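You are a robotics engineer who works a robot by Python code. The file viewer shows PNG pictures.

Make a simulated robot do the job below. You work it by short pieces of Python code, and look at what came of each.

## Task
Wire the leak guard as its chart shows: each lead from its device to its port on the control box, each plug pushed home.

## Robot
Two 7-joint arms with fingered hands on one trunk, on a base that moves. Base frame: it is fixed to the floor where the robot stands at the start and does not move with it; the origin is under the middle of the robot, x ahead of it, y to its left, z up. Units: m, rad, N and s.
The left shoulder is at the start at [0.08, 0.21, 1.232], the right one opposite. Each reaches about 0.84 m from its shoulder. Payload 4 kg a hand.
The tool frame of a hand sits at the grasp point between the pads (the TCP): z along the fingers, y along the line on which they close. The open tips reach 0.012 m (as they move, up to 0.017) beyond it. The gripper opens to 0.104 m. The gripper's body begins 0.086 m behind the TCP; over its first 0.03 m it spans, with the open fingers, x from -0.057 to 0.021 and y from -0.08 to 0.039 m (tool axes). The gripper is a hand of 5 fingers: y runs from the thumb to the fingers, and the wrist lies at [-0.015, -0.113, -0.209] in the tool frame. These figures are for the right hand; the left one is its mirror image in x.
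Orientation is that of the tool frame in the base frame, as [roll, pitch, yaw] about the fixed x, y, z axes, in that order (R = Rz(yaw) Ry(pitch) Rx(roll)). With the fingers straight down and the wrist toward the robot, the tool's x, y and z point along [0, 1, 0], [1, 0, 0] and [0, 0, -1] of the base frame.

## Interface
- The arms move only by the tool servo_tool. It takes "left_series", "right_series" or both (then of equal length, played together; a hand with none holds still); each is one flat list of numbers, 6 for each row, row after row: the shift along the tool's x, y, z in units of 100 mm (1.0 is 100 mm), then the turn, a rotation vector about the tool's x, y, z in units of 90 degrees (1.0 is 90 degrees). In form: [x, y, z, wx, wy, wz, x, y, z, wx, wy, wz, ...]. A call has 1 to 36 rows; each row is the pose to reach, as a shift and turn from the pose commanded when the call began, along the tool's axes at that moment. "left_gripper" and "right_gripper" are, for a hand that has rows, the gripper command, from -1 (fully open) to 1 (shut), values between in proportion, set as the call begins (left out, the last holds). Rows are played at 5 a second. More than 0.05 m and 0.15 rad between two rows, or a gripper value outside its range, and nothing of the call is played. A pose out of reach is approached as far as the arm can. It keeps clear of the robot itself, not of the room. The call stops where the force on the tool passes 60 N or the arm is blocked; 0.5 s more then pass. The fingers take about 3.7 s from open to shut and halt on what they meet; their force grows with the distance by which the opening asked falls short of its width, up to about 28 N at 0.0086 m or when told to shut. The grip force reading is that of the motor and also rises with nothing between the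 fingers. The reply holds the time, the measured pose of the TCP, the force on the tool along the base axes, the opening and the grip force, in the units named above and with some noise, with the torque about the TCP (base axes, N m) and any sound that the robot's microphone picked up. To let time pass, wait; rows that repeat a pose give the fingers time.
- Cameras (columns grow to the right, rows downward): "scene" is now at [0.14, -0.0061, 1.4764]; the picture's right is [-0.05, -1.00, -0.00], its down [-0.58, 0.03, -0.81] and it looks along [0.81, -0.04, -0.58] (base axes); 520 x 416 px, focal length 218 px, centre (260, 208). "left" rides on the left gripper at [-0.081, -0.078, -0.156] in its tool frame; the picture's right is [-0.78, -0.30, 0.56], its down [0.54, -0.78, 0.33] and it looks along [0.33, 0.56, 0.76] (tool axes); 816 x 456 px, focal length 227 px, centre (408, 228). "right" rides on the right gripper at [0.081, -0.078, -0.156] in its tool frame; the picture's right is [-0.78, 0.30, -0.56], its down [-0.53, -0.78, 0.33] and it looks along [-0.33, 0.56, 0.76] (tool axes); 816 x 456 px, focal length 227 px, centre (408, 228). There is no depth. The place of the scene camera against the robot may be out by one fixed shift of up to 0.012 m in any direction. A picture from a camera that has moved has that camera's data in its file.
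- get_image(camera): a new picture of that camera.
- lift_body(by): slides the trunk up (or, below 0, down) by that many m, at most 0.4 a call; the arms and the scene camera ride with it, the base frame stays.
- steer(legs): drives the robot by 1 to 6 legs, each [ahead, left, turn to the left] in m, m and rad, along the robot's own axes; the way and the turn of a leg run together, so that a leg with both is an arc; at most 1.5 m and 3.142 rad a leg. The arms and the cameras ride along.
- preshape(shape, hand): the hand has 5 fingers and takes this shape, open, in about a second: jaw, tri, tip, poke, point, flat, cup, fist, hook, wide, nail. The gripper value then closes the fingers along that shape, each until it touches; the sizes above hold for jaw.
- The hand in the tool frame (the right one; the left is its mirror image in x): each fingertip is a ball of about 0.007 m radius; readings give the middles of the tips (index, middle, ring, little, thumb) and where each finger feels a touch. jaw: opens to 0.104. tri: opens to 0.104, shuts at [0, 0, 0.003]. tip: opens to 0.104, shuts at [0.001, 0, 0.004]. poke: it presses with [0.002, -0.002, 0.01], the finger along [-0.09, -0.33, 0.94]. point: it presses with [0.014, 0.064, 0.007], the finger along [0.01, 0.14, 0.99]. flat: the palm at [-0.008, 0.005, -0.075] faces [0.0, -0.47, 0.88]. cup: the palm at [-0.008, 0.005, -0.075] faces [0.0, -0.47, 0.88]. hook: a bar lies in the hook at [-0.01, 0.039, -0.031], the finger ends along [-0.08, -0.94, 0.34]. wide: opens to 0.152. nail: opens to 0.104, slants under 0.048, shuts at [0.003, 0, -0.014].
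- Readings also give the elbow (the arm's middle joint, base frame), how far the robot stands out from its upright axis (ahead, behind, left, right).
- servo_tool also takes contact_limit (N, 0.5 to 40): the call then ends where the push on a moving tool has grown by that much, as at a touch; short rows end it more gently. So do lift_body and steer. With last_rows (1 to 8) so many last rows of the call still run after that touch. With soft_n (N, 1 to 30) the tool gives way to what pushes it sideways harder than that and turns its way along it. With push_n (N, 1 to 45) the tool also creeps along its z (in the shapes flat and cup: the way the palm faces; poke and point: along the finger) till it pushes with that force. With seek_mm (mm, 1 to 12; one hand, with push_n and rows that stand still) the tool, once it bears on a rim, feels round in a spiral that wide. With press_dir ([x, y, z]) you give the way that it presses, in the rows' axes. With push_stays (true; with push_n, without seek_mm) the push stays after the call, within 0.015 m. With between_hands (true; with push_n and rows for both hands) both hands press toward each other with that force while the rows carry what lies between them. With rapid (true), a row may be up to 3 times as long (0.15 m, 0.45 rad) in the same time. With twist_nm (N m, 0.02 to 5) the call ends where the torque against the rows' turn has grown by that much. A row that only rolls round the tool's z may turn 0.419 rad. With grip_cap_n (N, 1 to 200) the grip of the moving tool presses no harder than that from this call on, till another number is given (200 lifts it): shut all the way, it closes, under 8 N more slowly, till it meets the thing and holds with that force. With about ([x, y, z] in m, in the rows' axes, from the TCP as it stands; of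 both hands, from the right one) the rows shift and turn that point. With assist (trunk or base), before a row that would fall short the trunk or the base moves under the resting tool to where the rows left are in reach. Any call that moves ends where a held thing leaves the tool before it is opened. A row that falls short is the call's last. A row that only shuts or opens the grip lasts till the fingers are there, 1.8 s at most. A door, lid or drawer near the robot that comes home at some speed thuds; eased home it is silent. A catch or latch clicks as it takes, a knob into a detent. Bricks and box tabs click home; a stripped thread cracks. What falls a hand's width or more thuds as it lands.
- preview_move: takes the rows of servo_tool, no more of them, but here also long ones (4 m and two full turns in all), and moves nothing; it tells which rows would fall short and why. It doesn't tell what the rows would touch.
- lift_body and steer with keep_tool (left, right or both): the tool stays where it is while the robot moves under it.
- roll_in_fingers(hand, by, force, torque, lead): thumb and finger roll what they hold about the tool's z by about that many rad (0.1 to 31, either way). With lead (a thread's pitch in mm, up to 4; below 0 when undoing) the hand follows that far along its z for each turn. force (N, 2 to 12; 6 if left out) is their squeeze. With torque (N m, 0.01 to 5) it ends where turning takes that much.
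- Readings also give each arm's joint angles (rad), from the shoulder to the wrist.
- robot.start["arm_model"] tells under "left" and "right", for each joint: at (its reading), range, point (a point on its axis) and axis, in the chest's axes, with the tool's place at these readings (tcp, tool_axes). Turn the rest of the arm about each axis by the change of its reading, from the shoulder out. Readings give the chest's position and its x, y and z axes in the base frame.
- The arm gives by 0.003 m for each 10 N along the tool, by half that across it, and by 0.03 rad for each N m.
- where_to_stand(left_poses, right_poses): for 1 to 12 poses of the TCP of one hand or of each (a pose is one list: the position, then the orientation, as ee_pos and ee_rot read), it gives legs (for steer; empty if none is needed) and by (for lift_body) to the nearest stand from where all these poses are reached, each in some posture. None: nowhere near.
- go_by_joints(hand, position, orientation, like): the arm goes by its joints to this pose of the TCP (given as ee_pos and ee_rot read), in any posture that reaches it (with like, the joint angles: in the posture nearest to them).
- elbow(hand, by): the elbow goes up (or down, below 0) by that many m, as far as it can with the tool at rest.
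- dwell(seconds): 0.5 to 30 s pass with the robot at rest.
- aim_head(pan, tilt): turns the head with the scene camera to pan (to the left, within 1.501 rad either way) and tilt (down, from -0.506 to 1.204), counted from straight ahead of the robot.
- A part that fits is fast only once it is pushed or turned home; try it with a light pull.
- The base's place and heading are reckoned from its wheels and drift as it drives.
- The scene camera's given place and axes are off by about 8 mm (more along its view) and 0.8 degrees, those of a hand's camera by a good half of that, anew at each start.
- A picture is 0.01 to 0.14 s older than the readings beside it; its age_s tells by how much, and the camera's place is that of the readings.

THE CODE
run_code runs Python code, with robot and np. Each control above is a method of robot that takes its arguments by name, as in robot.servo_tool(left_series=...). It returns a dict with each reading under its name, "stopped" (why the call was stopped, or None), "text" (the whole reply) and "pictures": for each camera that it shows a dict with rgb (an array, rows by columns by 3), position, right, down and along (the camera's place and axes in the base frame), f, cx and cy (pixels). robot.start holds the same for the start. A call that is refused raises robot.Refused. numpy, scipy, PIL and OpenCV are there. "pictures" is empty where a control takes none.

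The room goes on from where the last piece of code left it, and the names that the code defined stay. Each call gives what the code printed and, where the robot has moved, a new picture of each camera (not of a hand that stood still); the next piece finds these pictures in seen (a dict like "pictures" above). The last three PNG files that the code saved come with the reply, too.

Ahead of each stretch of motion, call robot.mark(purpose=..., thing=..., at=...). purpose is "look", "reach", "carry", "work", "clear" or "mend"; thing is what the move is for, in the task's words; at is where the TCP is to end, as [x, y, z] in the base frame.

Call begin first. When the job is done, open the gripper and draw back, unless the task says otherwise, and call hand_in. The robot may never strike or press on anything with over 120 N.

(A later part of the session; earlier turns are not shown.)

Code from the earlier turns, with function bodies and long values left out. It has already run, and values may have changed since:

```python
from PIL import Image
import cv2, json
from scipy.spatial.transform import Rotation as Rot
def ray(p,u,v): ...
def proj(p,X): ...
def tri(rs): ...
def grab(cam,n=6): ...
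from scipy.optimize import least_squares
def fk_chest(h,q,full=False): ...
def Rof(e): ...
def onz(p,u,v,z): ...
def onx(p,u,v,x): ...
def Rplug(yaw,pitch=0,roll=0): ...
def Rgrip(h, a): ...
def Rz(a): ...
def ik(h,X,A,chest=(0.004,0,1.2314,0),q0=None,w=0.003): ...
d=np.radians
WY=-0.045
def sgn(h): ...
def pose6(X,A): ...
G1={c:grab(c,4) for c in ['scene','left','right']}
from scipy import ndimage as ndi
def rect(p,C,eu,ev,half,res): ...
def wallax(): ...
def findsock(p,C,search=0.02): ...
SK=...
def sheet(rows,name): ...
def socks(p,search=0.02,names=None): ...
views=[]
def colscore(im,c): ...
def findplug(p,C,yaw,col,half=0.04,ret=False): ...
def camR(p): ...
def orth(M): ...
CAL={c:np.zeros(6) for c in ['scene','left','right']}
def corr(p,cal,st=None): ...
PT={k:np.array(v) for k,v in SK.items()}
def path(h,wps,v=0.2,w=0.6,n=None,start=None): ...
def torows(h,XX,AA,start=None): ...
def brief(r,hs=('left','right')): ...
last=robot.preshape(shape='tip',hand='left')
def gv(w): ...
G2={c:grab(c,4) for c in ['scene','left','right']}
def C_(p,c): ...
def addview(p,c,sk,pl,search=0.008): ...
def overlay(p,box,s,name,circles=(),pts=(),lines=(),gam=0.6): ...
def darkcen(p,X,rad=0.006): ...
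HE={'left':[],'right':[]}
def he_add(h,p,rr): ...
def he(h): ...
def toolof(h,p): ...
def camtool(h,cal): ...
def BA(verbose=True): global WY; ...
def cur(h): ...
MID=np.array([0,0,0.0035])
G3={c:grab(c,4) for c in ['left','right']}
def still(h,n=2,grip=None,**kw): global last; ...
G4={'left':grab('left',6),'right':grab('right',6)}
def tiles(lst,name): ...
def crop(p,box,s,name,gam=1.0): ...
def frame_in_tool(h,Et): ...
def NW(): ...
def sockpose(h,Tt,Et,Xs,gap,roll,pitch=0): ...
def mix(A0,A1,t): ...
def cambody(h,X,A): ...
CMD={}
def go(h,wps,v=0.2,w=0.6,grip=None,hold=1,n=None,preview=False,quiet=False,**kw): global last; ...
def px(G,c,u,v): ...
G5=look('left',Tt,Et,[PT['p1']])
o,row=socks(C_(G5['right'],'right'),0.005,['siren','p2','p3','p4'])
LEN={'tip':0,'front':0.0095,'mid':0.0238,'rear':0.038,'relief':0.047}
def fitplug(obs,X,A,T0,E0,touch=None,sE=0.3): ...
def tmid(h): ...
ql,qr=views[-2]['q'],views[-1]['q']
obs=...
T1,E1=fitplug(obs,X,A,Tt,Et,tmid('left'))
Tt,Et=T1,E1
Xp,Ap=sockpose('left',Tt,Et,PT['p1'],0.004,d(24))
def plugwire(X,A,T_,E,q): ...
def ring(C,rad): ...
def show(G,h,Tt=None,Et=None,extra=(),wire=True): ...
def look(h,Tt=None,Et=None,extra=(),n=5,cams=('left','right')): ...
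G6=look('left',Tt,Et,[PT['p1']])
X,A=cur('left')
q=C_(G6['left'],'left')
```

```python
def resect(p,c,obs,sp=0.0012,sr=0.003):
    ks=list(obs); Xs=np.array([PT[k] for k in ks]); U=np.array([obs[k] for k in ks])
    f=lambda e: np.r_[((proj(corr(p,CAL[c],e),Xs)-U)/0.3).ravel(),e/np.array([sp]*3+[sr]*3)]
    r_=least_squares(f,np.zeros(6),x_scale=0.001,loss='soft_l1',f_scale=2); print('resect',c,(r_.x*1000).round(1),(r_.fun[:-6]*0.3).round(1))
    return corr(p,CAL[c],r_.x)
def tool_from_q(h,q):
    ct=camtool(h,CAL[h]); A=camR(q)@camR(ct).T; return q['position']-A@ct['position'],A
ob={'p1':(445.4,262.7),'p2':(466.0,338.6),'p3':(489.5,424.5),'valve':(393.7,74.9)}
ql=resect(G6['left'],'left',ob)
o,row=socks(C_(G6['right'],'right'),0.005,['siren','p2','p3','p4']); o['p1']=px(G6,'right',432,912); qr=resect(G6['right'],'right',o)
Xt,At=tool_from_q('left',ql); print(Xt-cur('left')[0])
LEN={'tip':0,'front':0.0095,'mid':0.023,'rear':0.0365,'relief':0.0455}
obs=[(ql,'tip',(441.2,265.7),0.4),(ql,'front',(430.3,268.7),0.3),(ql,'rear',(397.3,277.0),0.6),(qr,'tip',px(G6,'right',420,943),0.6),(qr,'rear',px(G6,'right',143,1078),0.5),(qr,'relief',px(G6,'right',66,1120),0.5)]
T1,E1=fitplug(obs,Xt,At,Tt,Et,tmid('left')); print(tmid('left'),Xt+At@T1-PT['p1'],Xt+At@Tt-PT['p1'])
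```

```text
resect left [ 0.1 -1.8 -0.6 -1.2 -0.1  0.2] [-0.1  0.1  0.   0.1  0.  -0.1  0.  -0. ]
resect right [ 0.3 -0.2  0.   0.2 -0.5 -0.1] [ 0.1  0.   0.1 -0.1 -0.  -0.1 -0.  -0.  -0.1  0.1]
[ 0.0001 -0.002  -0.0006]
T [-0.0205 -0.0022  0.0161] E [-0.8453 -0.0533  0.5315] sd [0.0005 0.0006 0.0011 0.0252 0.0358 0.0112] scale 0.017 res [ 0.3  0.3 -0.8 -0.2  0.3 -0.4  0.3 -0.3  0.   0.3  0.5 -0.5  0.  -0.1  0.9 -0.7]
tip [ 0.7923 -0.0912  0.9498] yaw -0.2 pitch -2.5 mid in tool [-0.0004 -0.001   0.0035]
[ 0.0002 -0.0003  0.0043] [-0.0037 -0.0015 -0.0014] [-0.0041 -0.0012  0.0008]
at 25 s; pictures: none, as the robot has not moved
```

```python
Tt,Et=T1,E1
def cmd(h): return CMD.get(h) or cur(h)
def LW(): return np.array([-np.sin(WY),np.cos(WY),0])
UP=np.array([0,0,1.])
def nudge(h,f=0,l=0,u=0,yaw=0,pitch=0,about=None):
    X,A=cmd(h); Q=Rot.from_rotvec(UP*d(yaw)-LW()*d(pitch)).as_matrix(); c=A@(Tt if about is None else about)
    return X+c-Q@c+(NW()*f+LW()*l+UP*u)/1000,Q@A
robot.mark(purpose="work",thing="red lead's plug into port 1",at=nudge('left',14,1.6,1.2)[0].tolist())
go('left',[nudge('left',1.5,1.6,1.2,pitch=2),nudge('left',10,1.6,1.2,pitch=2)],v=0.006,w=0.1,contact_limit=4)
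G7=look('left',Tt,Et,[PT['p1']]); X,A=cur('left'); print(X+A@Tt-PT['p1'])
```

```text
stopped: stopped in row 12 (left hand): the force on the tool changed by as much as was asked; the commanded pose now lies on the row's line, as far along as the tool got clock 27.4
left [0.7754, -0.0844, 0.9548] [-2.662, 0.484, -2.883] F [1.0, 0.3, -0.4] M [-0.03, -0.02, 0.01] w 0.0061 g 28.7 
   q [0.152, 1.131, -1.265, 1.351, 0.55, -1.778, 2.854] elb [0.5323, 0.1509, 1.0979] chest z 1.232 
   tips [[-0.0026, 0.0022, 0.001], [0.0093, -0.0027, -0.0594], [0.0245, -0.0052, -0.0646], [0.0365, -0.0056, -0.0708], [-0.0002, -0.0061, 0.0008]]
   left joints allow a turn about the tool's z of : [2.618, -0.873]
   stopped in row 12 (left hand) : the force on the tool changed by as much as was asked; the commanded pose now lies on the row's line, as far along as the tool got
   err mm [-0.8  0.5  0.4] deg [ 0.01 -0.17  0.26]
[ 0.0056  0.002  -0.    ]
at 28 s; pictures: scene, left, a.png
```

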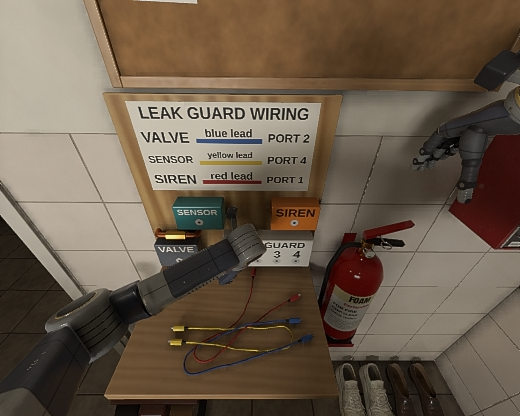

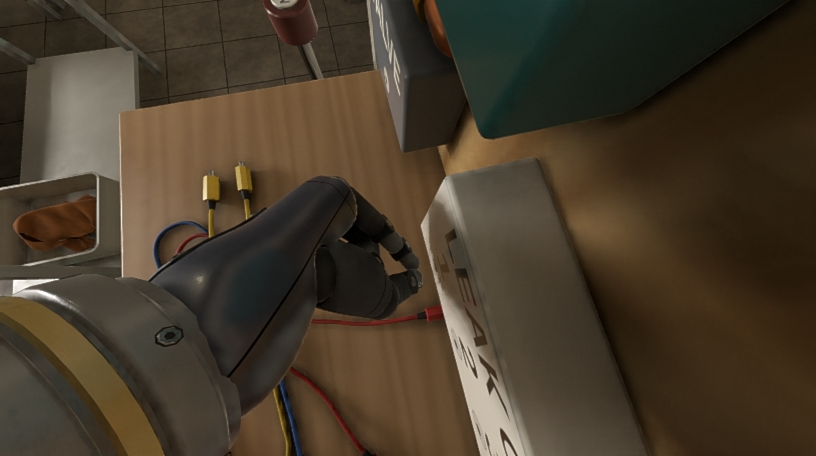

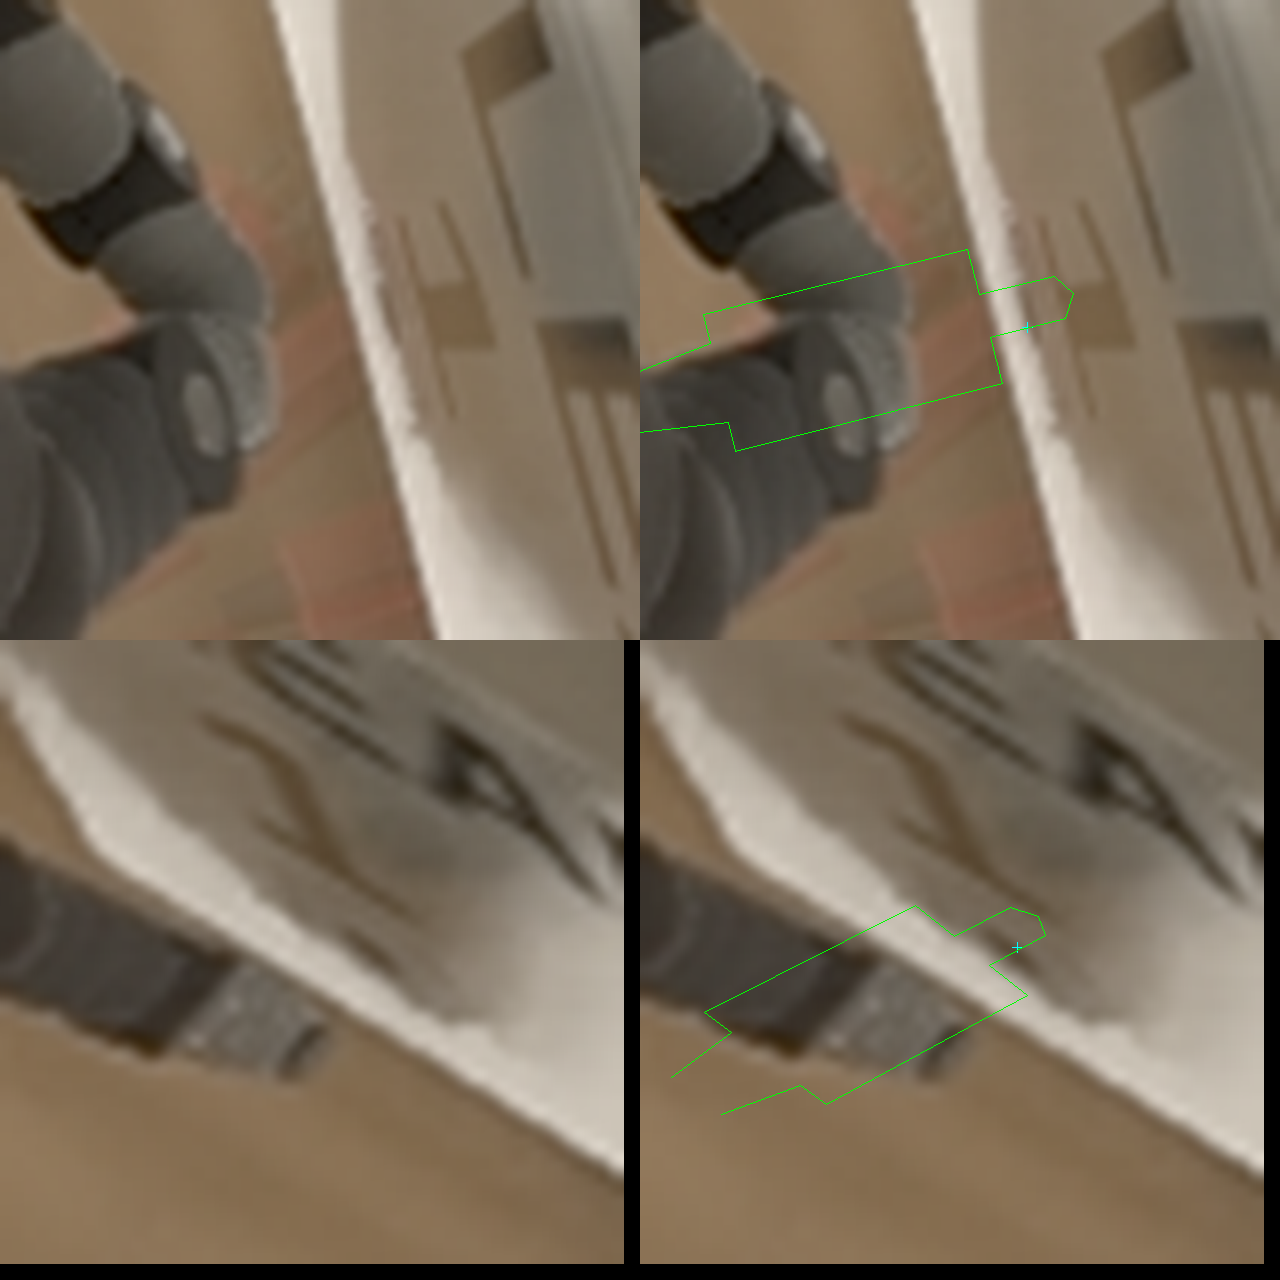

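```python
print(last['text'])
G8={c:grab(c,5) for c in ['left','right','scene']}
df=dict(G7['left']); a=G7['left']['rgbf']; b=G8['left']['rgbf']; b=b*(a.mean()/b.mean()); df['rgbf']=np.clip(b+4*(a-b),0,255)
tiles([(df,(360,225,465,345),6),(G8['left'],(360,225,465,345),6),(G8['scene'],(220,245,290,315),9),(G8['right'],(110,110,180,180),9)],'a.png')
```

```text
clock: 27.4
left_ee_pos: [0.7754, -0.0844, 0.9548]
left_ee_rot: [-2.662, 0.484, -2.883]
left_force: [1.0, 0.3, -0.4]
left_moment: [-0.03, -0.02, 0.01]
left_width: 0.0061
left_grip_force: 28.7
left_shape: tip
left_fingertips: [[-0.0026, 0.0022, 0.001], [0.0093, -0.0027, -0.0594], [0.0245, -0.0052, -0.0646], [0.0365, -0.0056, -0.0708], [-0.0002, -0.0061, 0.0008]]
left_joint angles: [0.152, 1.131, -1.265, 1.351, 0.55, -1.778, 2.854]
left_elbow: [0.5323, 0.1509, 1.0979]
right_ee_pos: [0.6681, -0.4696, 1.2998]
right_ee_rot: [-3.141, -0.001, 1.572]
right_force: [-0.1, -1.4, -0.1]
right_moment: [0.0, -0.01, -0.01]
right_width: 0.1038
right_grip_force: 0.0
right_shape: jaw
right_fingertips: [[0.006, 0.0579, 0.0037], [-0.011, 0.0589, 0.0039], [-0.0284, 0.0592, -0.0006], [-0.042, 0.0572, -0.0199], [0.0001, -0.0595, 0.0018]]
right_joint angles: [0.958, 1.693, -0.536, 1.442, 1.227, -2.016, 0.305]
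right_elbow: [0.4334, -0.5844, 1.2499]
left joints allow a turn about the tool's z of: [2.618, -0.873]
trunk travel left (down, up): [-0.606, 0.234]
robot x, y, heading: [0.1888, -0.1239, 0.001]
stands out: [0.599, 0.27, 0.339, 0.533]
chest position: [0.1925, -0.1213, 1.232]
chest axes: [[1.0, 0.0003, -0.0027], [-0.0003, 1.0, 0.001], [0.0027, -0.001, 1.0]]
head pan, tilt: [-0.047, 0.621]
stopped in row 12 (left hand): the force on the tool changed by as much as was asked; the commanded pose now lies on the row's line, as far along as the tool got
at 28 s; pictures: a.png
```

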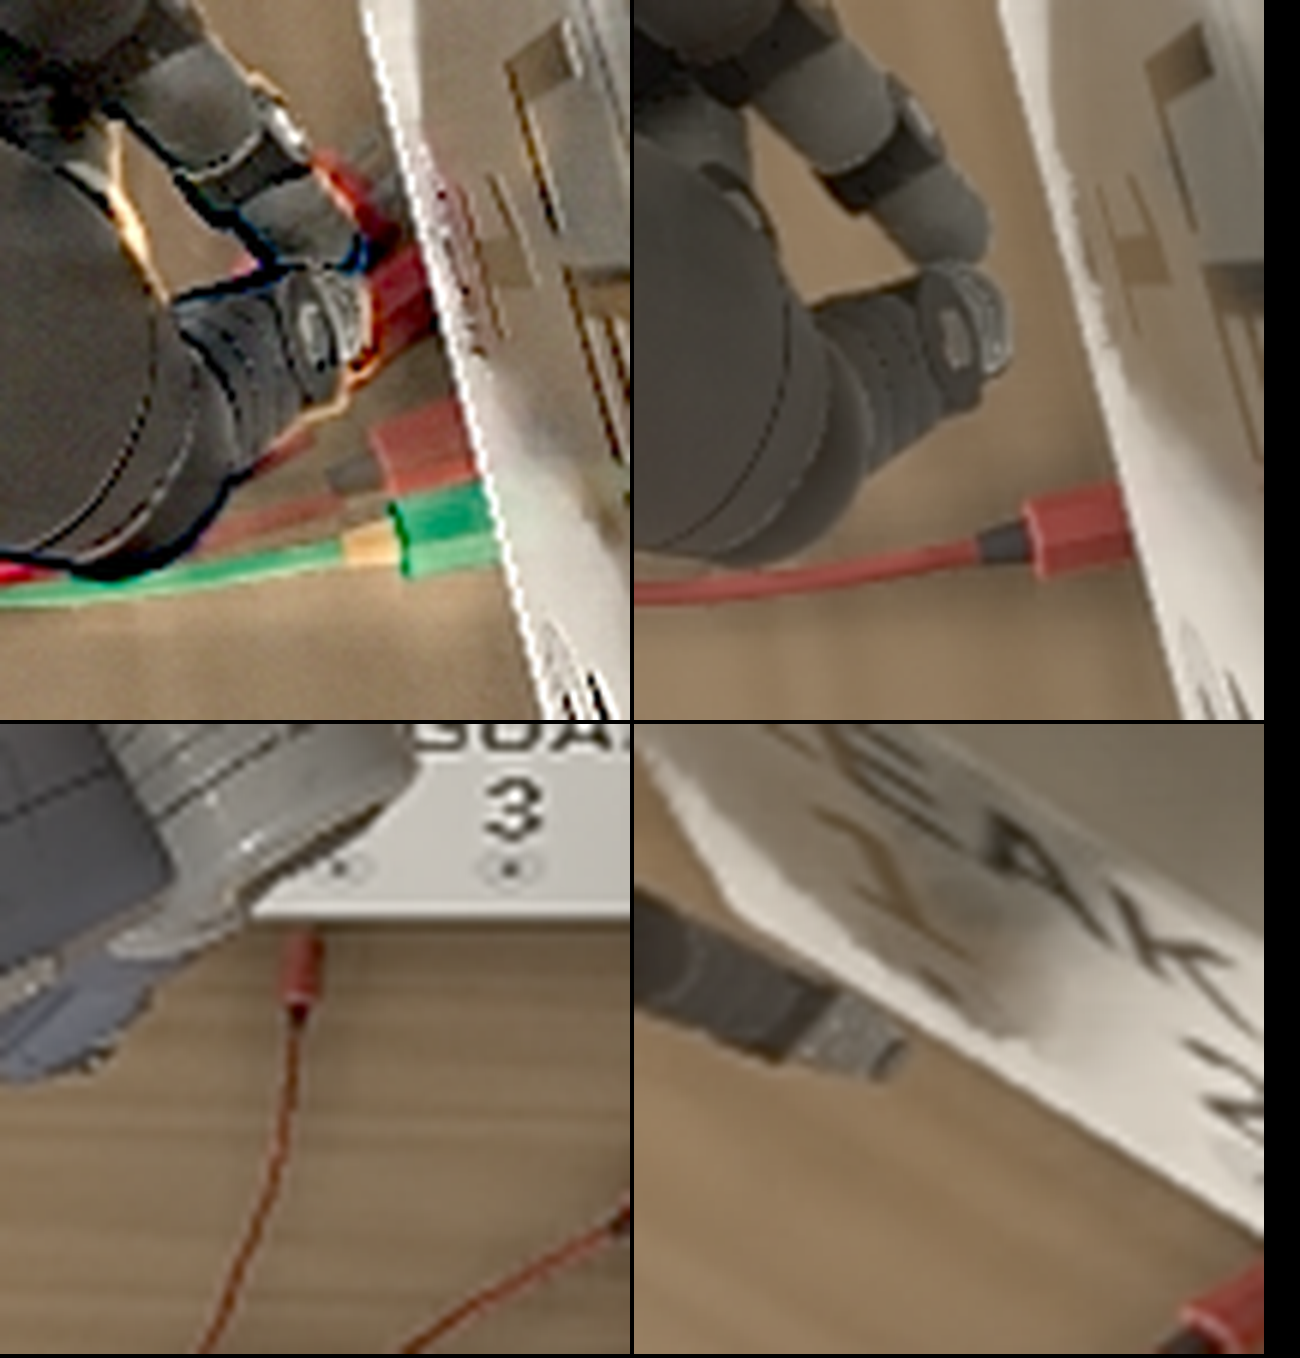

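```python
q=C_(G8['left'],'left'); us={k:proj(q,PT[k]) for k in ['p1','p2','p3','valve']}; print(us)
BX={k:(int(u[0])-25,int(u[1])-25,int(u[0])+25,int(u[1])+25) for k,u in us.items()}; print(BX)
tiles([(G8['left'],BX[k],12) for k in BX],'a.png')
z=PT['r2'][2]
print('rear',onz(q,360+(1033-634)/6,225+540/6,z),'relief',onz(q,360+(978-634)/6,225+550/6,z),'edge',onz(q,360+(1126-634)/6,225+521/6,z))
qs=C_(G8['scene'],'scene'); print(onz(qs,220+299/9,245+(1000-724)/9,z),onz(qs,220+306/9,245+(942-724)/9,z))
q4=C_(G4['left'],'left')
def onwall(p,u,v,off=0.001):
    o,dd=ray(p,u,v); n=NW(); return o+dd*((PT['p1']+n*off-o)@n)/(dd@n)
print('box bottom corners',onwall(q4,546,228),onwall(q4,260,151),'top',onwall(q4,716,30))
q5=views[9]['q']; tl=onwall(q5,497,166); print(tl,onz(q5,593,160,tl[2]))
print(CAL)
```

```text
{'p1': array([435.8156, 269.8727]), 'p2': array([455.8712, 346.3736]), 'p3': array([478.5901, 432.8186]), 'valve': array([386.0118,  80.6634])}
{'p1': (410, 244, 460, 294), 'p2': (430, 321, 480, 371), 'p3': (453, 407, 503, 457), 'valve': (361, 55, 411, 105)}
rear [ 0.7828 -0.1332  0.8911] relief [ 0.7732 -0.1321  0.8911] edge [ 0.7994 -0.1348  0.8911]
[ 0.7851 -0.1353  0.8911] [ 0.8111 -0.1383  0.8911]
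box bottom corners [ 0.7886 -0.3115  0.9243] [ 0.7988 -0.0417  0.9232] top [ 0.7885 -0.3138  1.0354]
[ 0.7985 -0.0493  1.041 ] [ 0.8455 -0.0514  1.041 ]
{'scene': array([ 0.0062, -0.0076, -0.0027,  0.0075,  0.0004, -0.0116]), 'left': array([-0.0018,  0.0012,  0.0053,  0.0008,  0.0018, -0.0099]), 'right': array([ 0.0024, -0.001 ,  0.0072,  0.0036,  0.0037, -0.0048])}
at 28 s; pictures: a.png
```

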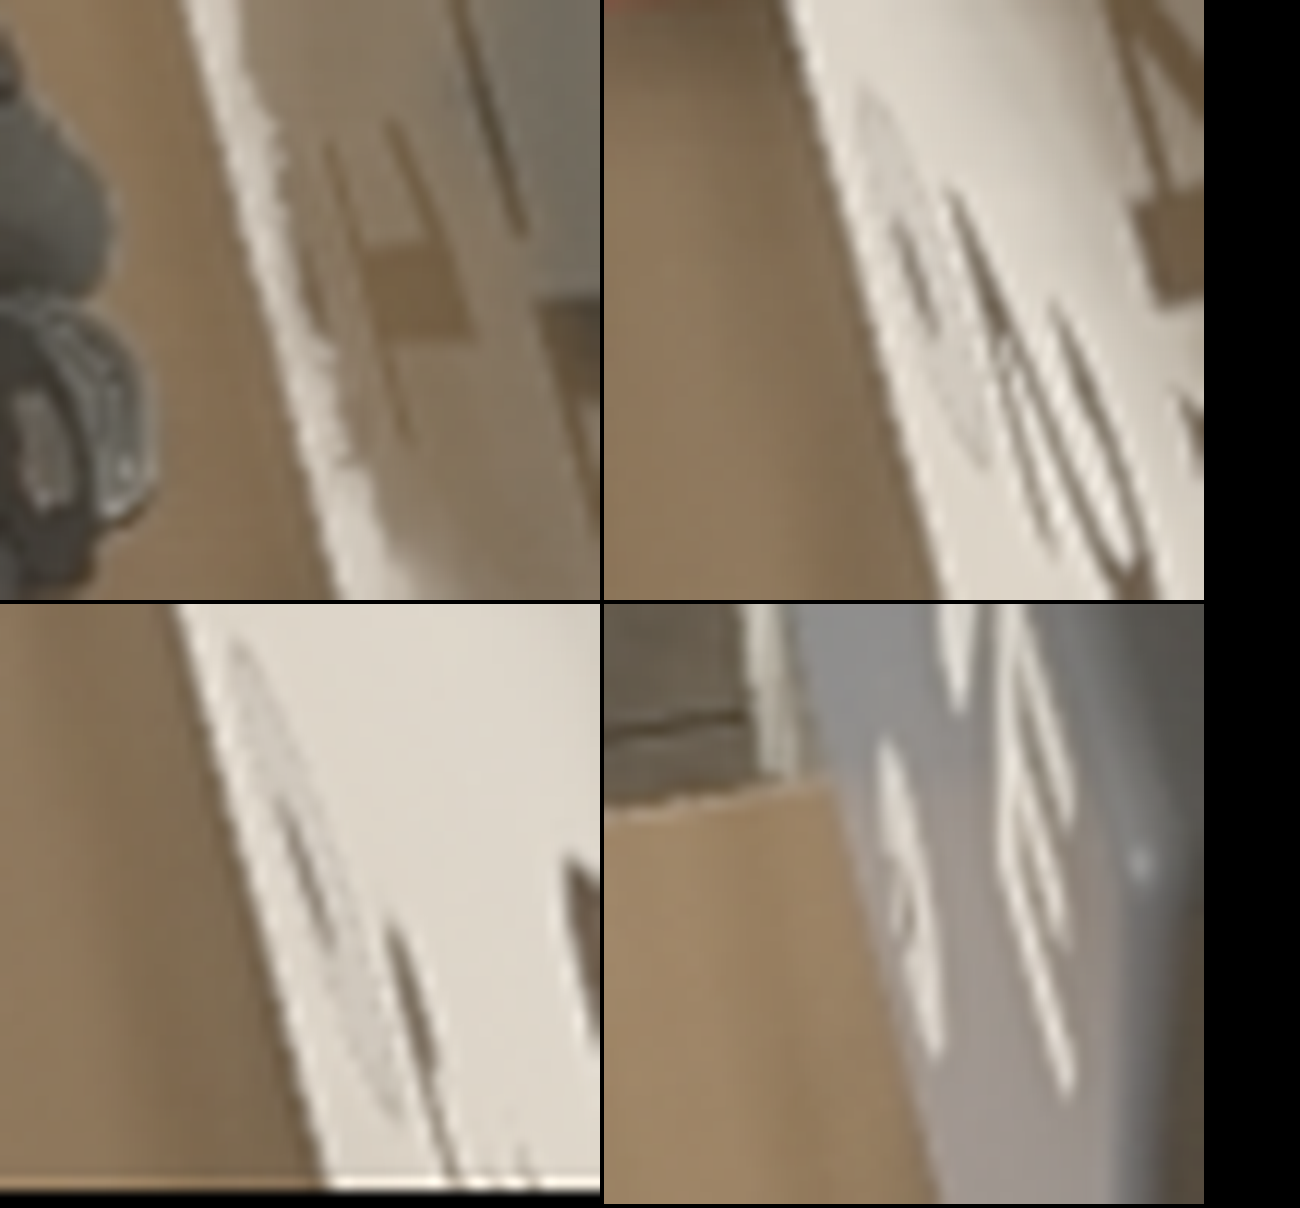

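```python
def finddot(q,k,sr=5):
    u0=proj(q,PT[k]); H,W=q['rgb'].shape[:2]
    if (PT[k]-q['position'])@q['along']<0.02: return None
    rg=proj(q,np.array(ring(PT[k],0.0031))); ro=proj(q,np.array(ring(PT[k],0.008))); hw=int(np.abs(ro-u0).max()+3)
    if not(hw<u0[0]<W-hw and hw<u0[1]<H-hw) or hw>40: return None
    s=8; n=2*hw*s
    def fill(pp):
        m=np.zeros((n,n),np.uint8); cv2.fillPoly(m,[np.round(((pp-u0+hw)*s-0.5)*16).astype(np.int32)],255,cv2.LINE_AA,4); return m.astype(np.float32)/255
    t=-ndi.gaussian_filter(fill(rg),0.6*s); m=(cv2.dilate(fill(ro),cv2.getStructuringElement(cv2.MORPH_ELLIPSE,(11,11)))>0.5).astype(np.float32)
    ax=(np.arange(n+2*sr*s)+0.5)/s-hw-sr; U,V=np.meshgrid(ax+u0[0]-0.5,ax+u0[1]-0.5)
    im=cv2.remap(np.log(q['rgbf'].mean(2)+30).astype(np.float32),U.astype(np.float32),V.astype(np.float32),cv2.INTER_CUBIC,borderMode=cv2.BORDER_REPLICATE)
    sc_=np.nan_to_num(cv2.matchTemplate(im-im.mean(),t,cv2.TM_CCOEFF_NORMED,mask=m),nan=-1,posinf=-1,neginf=-1)
    amp=cv2.matchTemplate(im-im.mean(),t,cv2.TM_CCOEFF,mask=m); sc2=np.where(amp>0.3*amp.max(),sc_,-1)
    i,j=np.unravel_index(sc2.argmax(),sc_.shape)
    return u0+np.array([j,i])/s-sr,sc_[i,j]
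def autoq(p,c,names=None,thr=0.8,extra=None):
    q=C_(p,c); o={}
    for k in (names or SK):
        f=finddot(q,k,5 if c!='scene' else 2)
        if f is not None:
            print('  ',k,(f[0]-proj(q,PT[k])).round(1),round(float(f[1]),2),end=';')
            if f[1]>thr: o[k]=f[0]
    print(); o.update(extra or {})
    p['obs']=o; p['q']=resect(p,c,o) if o else q; return p['q']
for G in (G5,G6,G8):
    q=autoq(G['left'],'left',['p1','p2','p3','p4']); Xt,At=tool_from_q('left',q); print('tip-hole',(Xt+At@Tt-PT['p1'])*1000)
Pc=np.array([0.7962,-0.1345,0.8911]); A1=Rplug(d(-6))@Rgrip('left',d(37)); Xg=Pc-A1@MID
X,A=cur('left'); CMD['left']=None
go('left',[([0.764,-0.118,0.932],mix(A,A1,0.7)),(Xg+[-0.012,0.001,0.010],A1),(Xg,A1)],v=0.05,w=0.3,preview=True);
```

```text
p1 [0.6 0.9] 0.53;   p2 [0.1 0. ] 0.96;
resect left [-0.1  0.  -0.   0.   0.1 -0. ] [-0.  0.]
tip-hole [-18.751    2.8745  -0.221 ]
   p1 [ 5.  -2.5] 0.59;   p2 [-0.9 -2.2] 0.93;   p3 [-1.1 -2.8] 0.93;
resect left [ 0.1 -1.3  0.3 -1.5 -0.1  0.1] [-0.   0.1  0.  -0. ]
tip-hole [-3.7672 -0.9107 -0.3404]
   p1 [ 0.4 -2.2] 0.53;   p2 [ 0.1 -2.2] 0.94;   p3 [ 0.  -3.1] 0.93;
resect left [-0.6 -0.9  0.7 -1.6  0.6 -0.6] [-0.  -0.  -0.   0.1]
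tip-hole [4.7262 0.671  0.4461]
14 every row is in reach
left fingertips at the last pose, as now bent (base frame): [[0.797, -0.128, 0.892], [0.753, -0.134, 0.931], [0.736, -0.135, 0.927], [0.724, -0.134, 0.925], [0.792, -0.141, 0.892]]
at 28 s; pictures: scene
```

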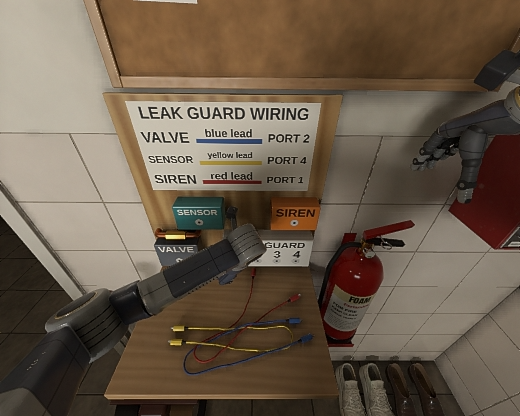

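```python
robot.mark(purpose="mend",thing="red lead's plug that slipped",at=Xg.tolist())
go('left',[([0.764,-0.118,0.932],mix(A,A1,0.7)),(Xg+[-0.012,0.001,0.010],A1)],v=0.05,w=0.3,grip=gv(0.026),hold=2)
G9=look('left',cams=('left','right'),extra=[Pc])
q=autoq(G9['left'],'left',['p1','p2','p3','p4']); Xt,At=tool_from_q('left',q); print(Xt-cur('left')[0])
u,Xc,t=findplug(q,Pc,d(-6),'r',0.035); print(Xc); sheet([[cv2.resize(t,None,fx=3,fy=3)]],'b.png')
```

```text
stopped: None clock 30.8
left [0.7808, -0.1345, 0.9045] [-3.139, 0.641, 3.033] F [0.2, -1.3, 0.6] M [0.0, -0.01, 0.0] w 0.0256 g 0.0 
   q [-0.199, 1.141, -1.484, 0.988, 0.365, -1.775, 2.868] elb [0.5398, 0.0524, 1.1084] chest z 1.2325 
   tips [[0.0, 0.0214, 0.0044], [0.0092, -0.0039, -0.0464], [0.0254, -0.007, -0.0565], [0.0365, -0.0083, -0.0618], [-0.0003, -0.0204, 0.0027]]
   left_mean force : [-0.14, -0.19, -0.28]
   right_mean force : [-0.13, 0.03, 0.13]
   left joints allow a turn about the tool's z of : [6.283, -0.698]
   err mm [-0.6  0.2 -0.3] deg [-0.01  0.2  -0.32]
   p1 [0. 1.] 0.96;   p2 [-0.1  0.6] 0.86;   p3 [-0.4  0. ] 0.73;
resect left [-0.1 -0.1  0.8  0.9 -0.2 -0.3] [ 0.  -0.1 -0.   0.1]
[-0.      0.0001  0.0008]
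[ 0.7946 -0.1363  0.8911]
at 31 s; pictures: scene, left, a.png, b.png
```

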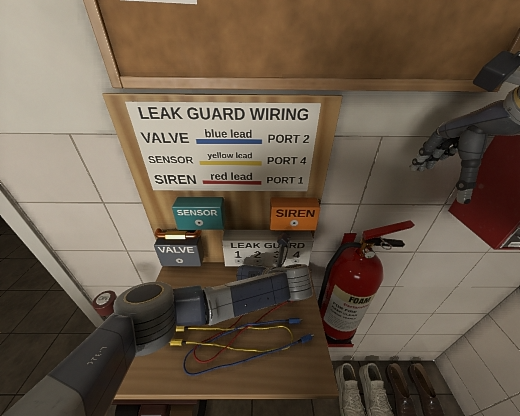

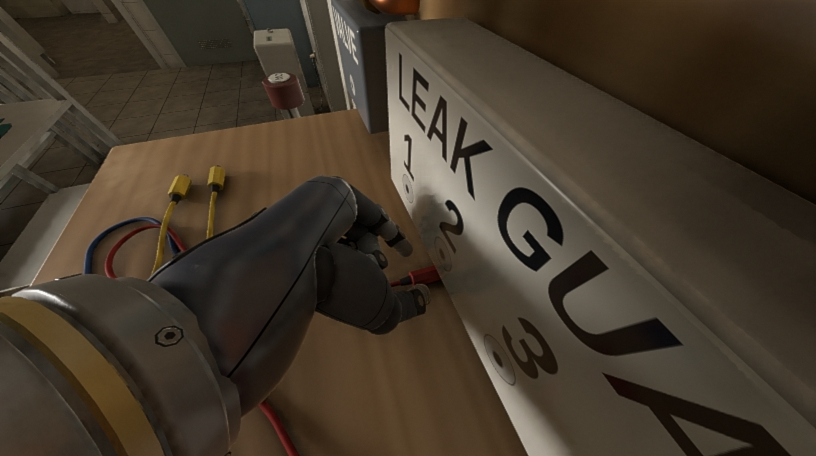

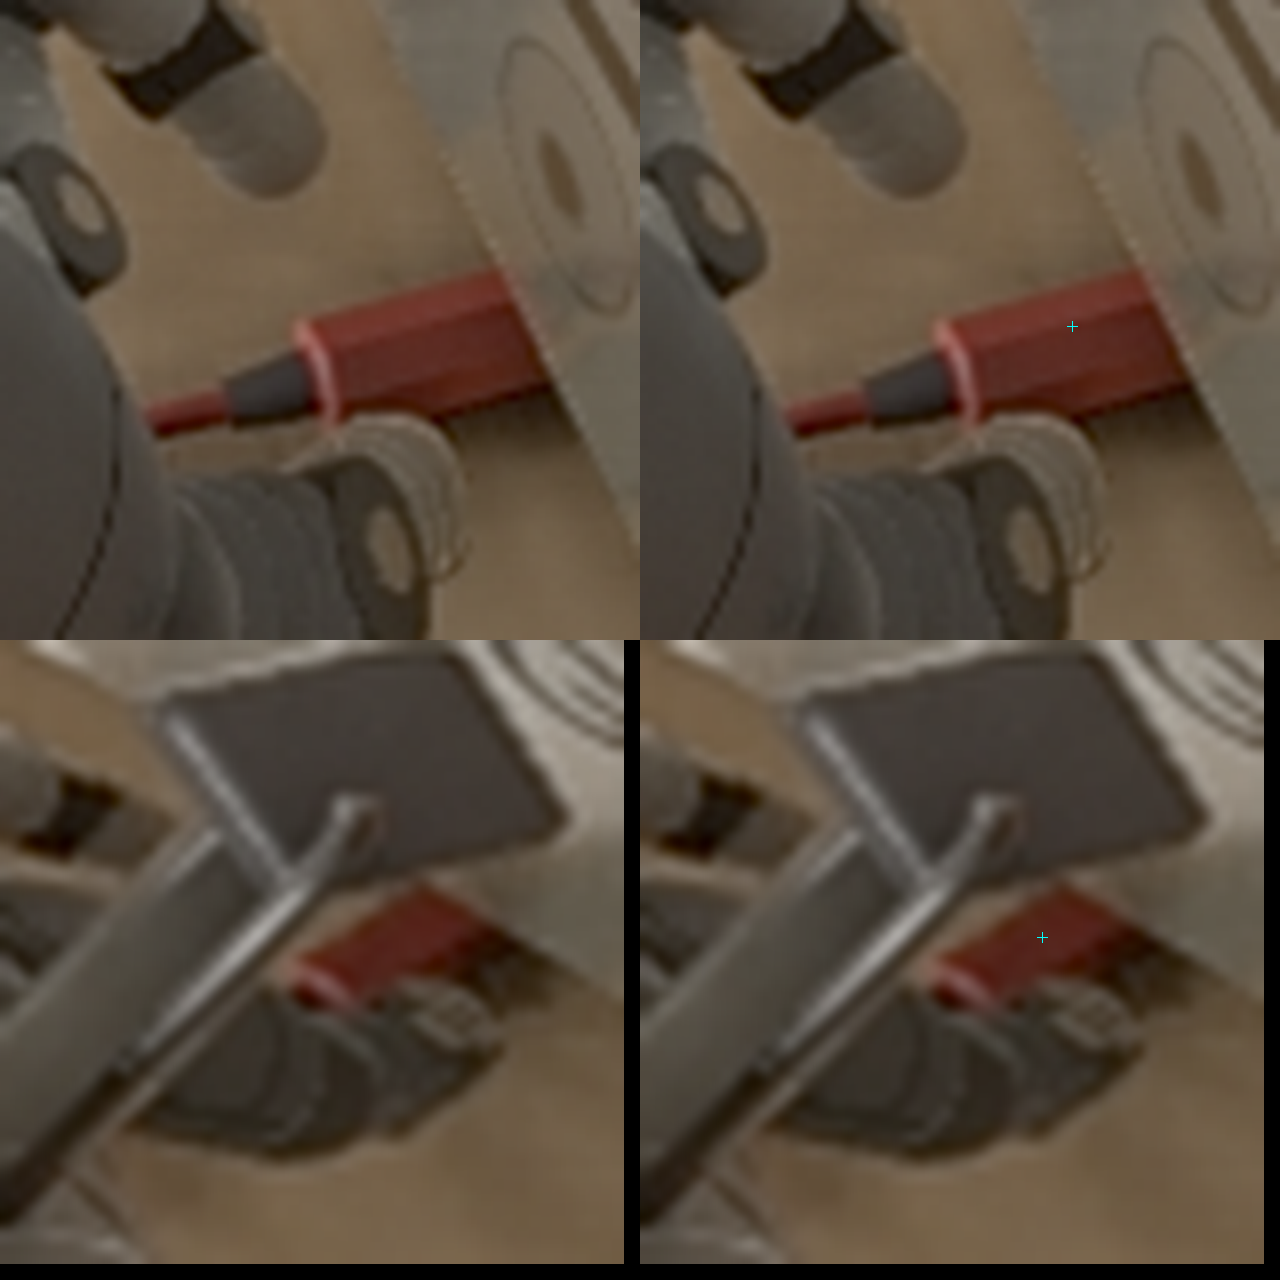

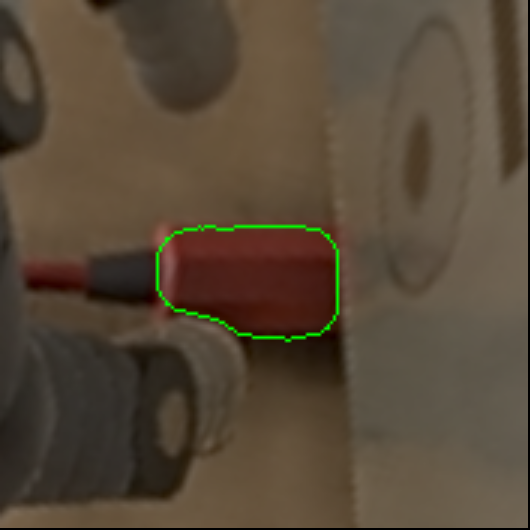

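```python
Pc=np.array([0.7965,-0.1367,0.8911]); Xg=Pc-A1@MID
go('left',[(Xg+[0,0,0.002],A1),(Xg+[0,0,-0.008],A1)],v=0.008,contact_limit=3.5,hold=0)
X,A=cur('left'); print(X+A@MID)
G9=look('left',cams=('left','right'),extra=[Pc,X+A@MID])
q=autoq(G9['left'],'left',['p1','p2','p3','p4'],thr=0.7); Xt,At=tool_from_q('left',q); print(Xt+At@MID)
```

```text
stopped: stopped in row 17 (left hand): the force on the tool changed by as much as was asked; the commanded pose now lies on the row's line, as far along as the tool got clock 34.8
left [0.7934, -0.1361, 0.893] [-3.14, 0.644, 3.033] F [0.5, 0.3, 0.5] M [-0.03, -0.01, 0.0] w 0.0257 g 0.1 
   q [-0.239, 1.134, -1.47, 0.89, 0.351, -1.714, 2.854] elb [0.5356, 0.044, 1.105] chest z 1.2324 
   tips [[0.0, 0.0214, 0.0044], [0.0092, -0.0039, -0.0464], [0.0254, -0.007, -0.0565], [0.0365, -0.0083, -0.0618], [-0.0003, -0.0204, 0.0027]]
   left joints allow a turn about the tool's z of : [6.283, -0.524]
   stopped in row 17 (left hand) : the force on the tool changed by as much as was asked; the commanded pose now lies on the row's line, as far along as the tool got
   err mm [-1.3 -1.4  5. ] deg [-0.01  0.22 -0.33]
[ 0.7952 -0.1381  0.8881]
   p1 [-0.2  3.6] 0.96;   p2 [-0.4  3.9] 0.89;   p3 [-0.5  5. ] 0.88;
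resect left [ 0.7  1.2  1.4  2.4 -0.8 -0.3] [ 0.  -0.2  0.   0.1 -0.  -0. ]
[ 0.796  -0.1364  0.8897]
at 35 s; pictures: scene, left, a.png
```

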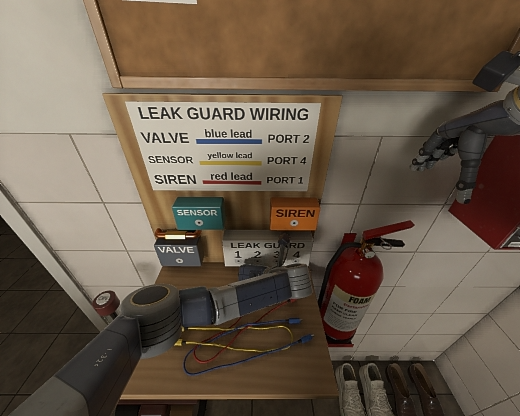

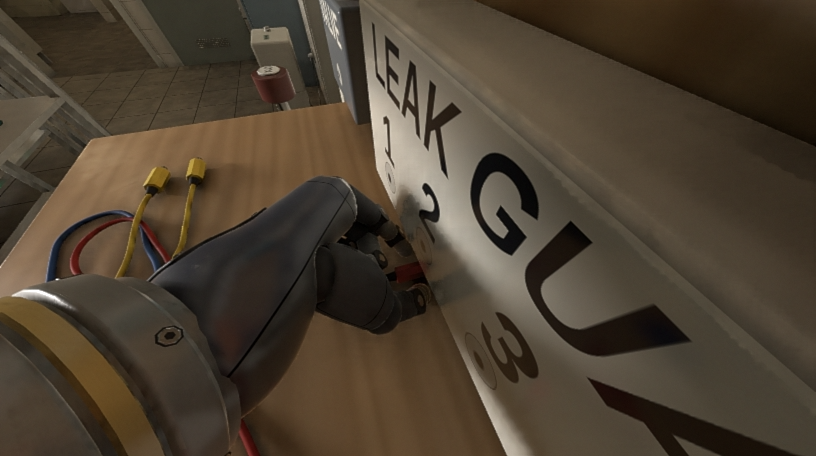

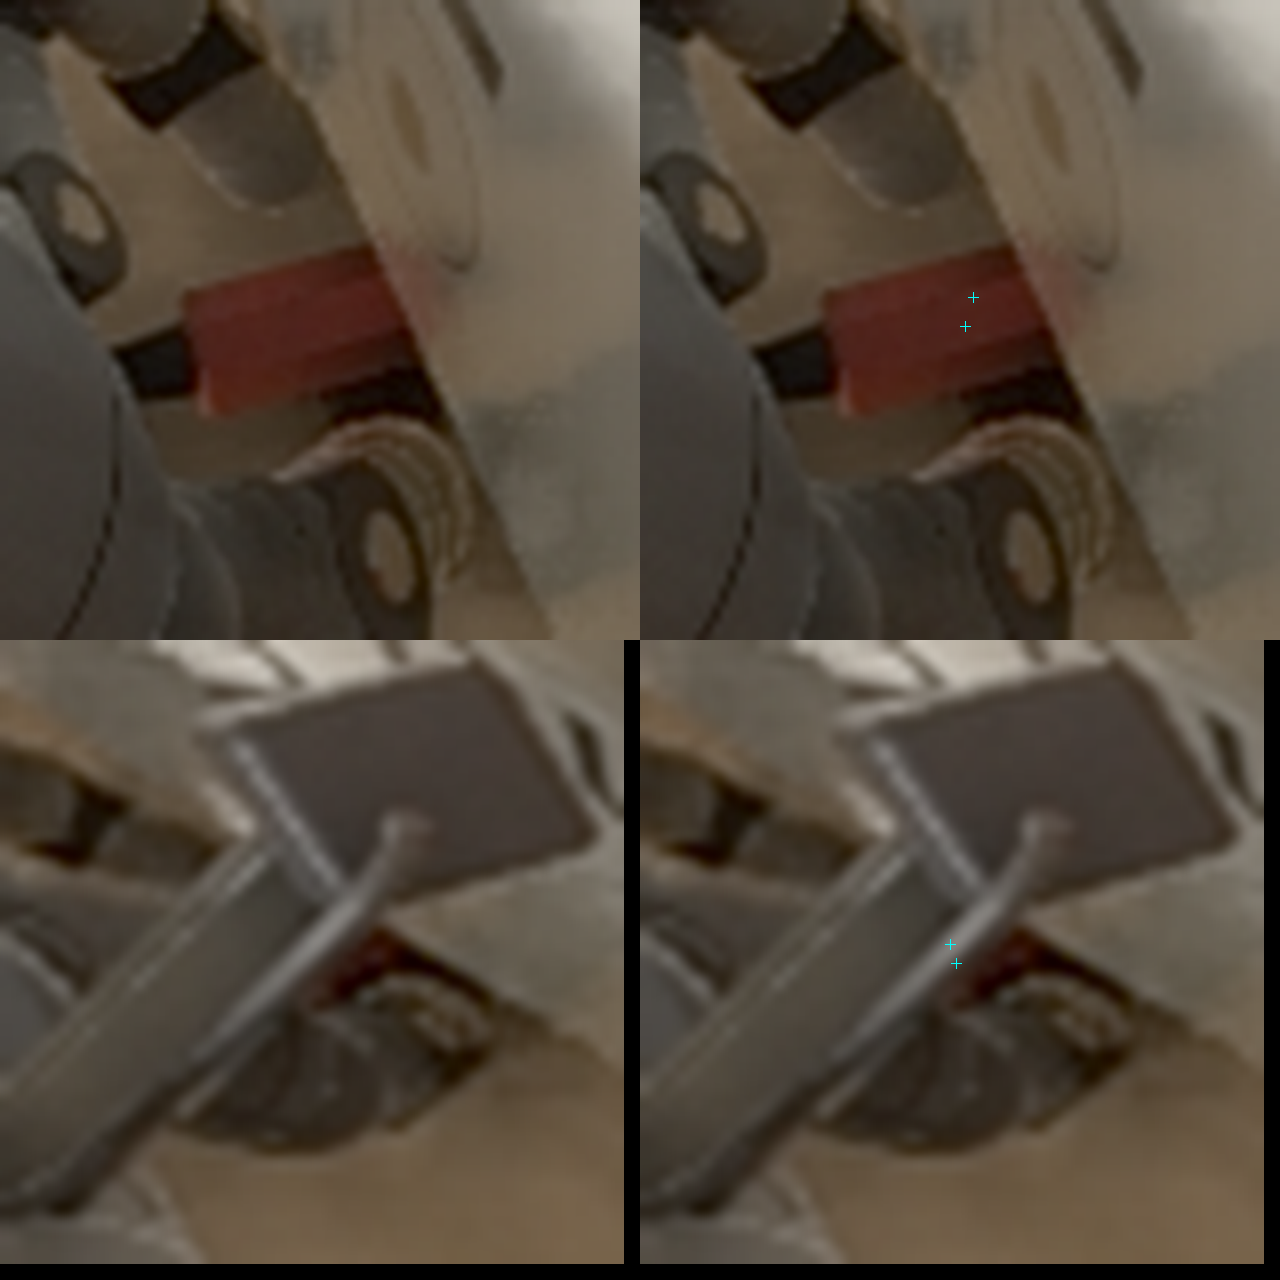

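```python
CMD['left']=(Xt,At)
still('left',3,grip=1.0,grip_cap_n=16)
g=grab('left',4); X,A=cur('left')
overlay(C_(g,'left'),(360,210,470,330),8,'a.png',pts=[X+A@MID],gam=0.5)
```

```text
stopped: None clock 36.6
left [0.7932, -0.1361, 0.8932] [-3.14, 0.644, 3.033] F [-0.3, -0.1, -0.1] M [-0.01, -0.01, 0.01] w 0.0106 g 10.1 
   q [-0.239, 1.134, -1.47, 0.89, 0.351, -1.714, 2.854] elb [0.5356, 0.044, 1.105] chest z 1.2325 
   tips [[-0.0007, 0.0084, 0.0033], [0.0073, -0.0027, -0.0565], [0.0246, -0.0055, -0.0643], [0.036, -0.0072, -0.0696], [0.0002, -0.0132, 0.0028]]
   left_mean force : [0.03, 0.21, 0.49]
   left_touch : [[0.0002, 0.0038, 0.0046], None, None, None, [0.0007, -0.0083, 0.0033]]
   right_mean force : [-0.19, 0.01, 0.21]
   left joints allow a turn about the tool's z of : [6.283, -0.524]
at 37 s; pictures: scene, left, a.png
```

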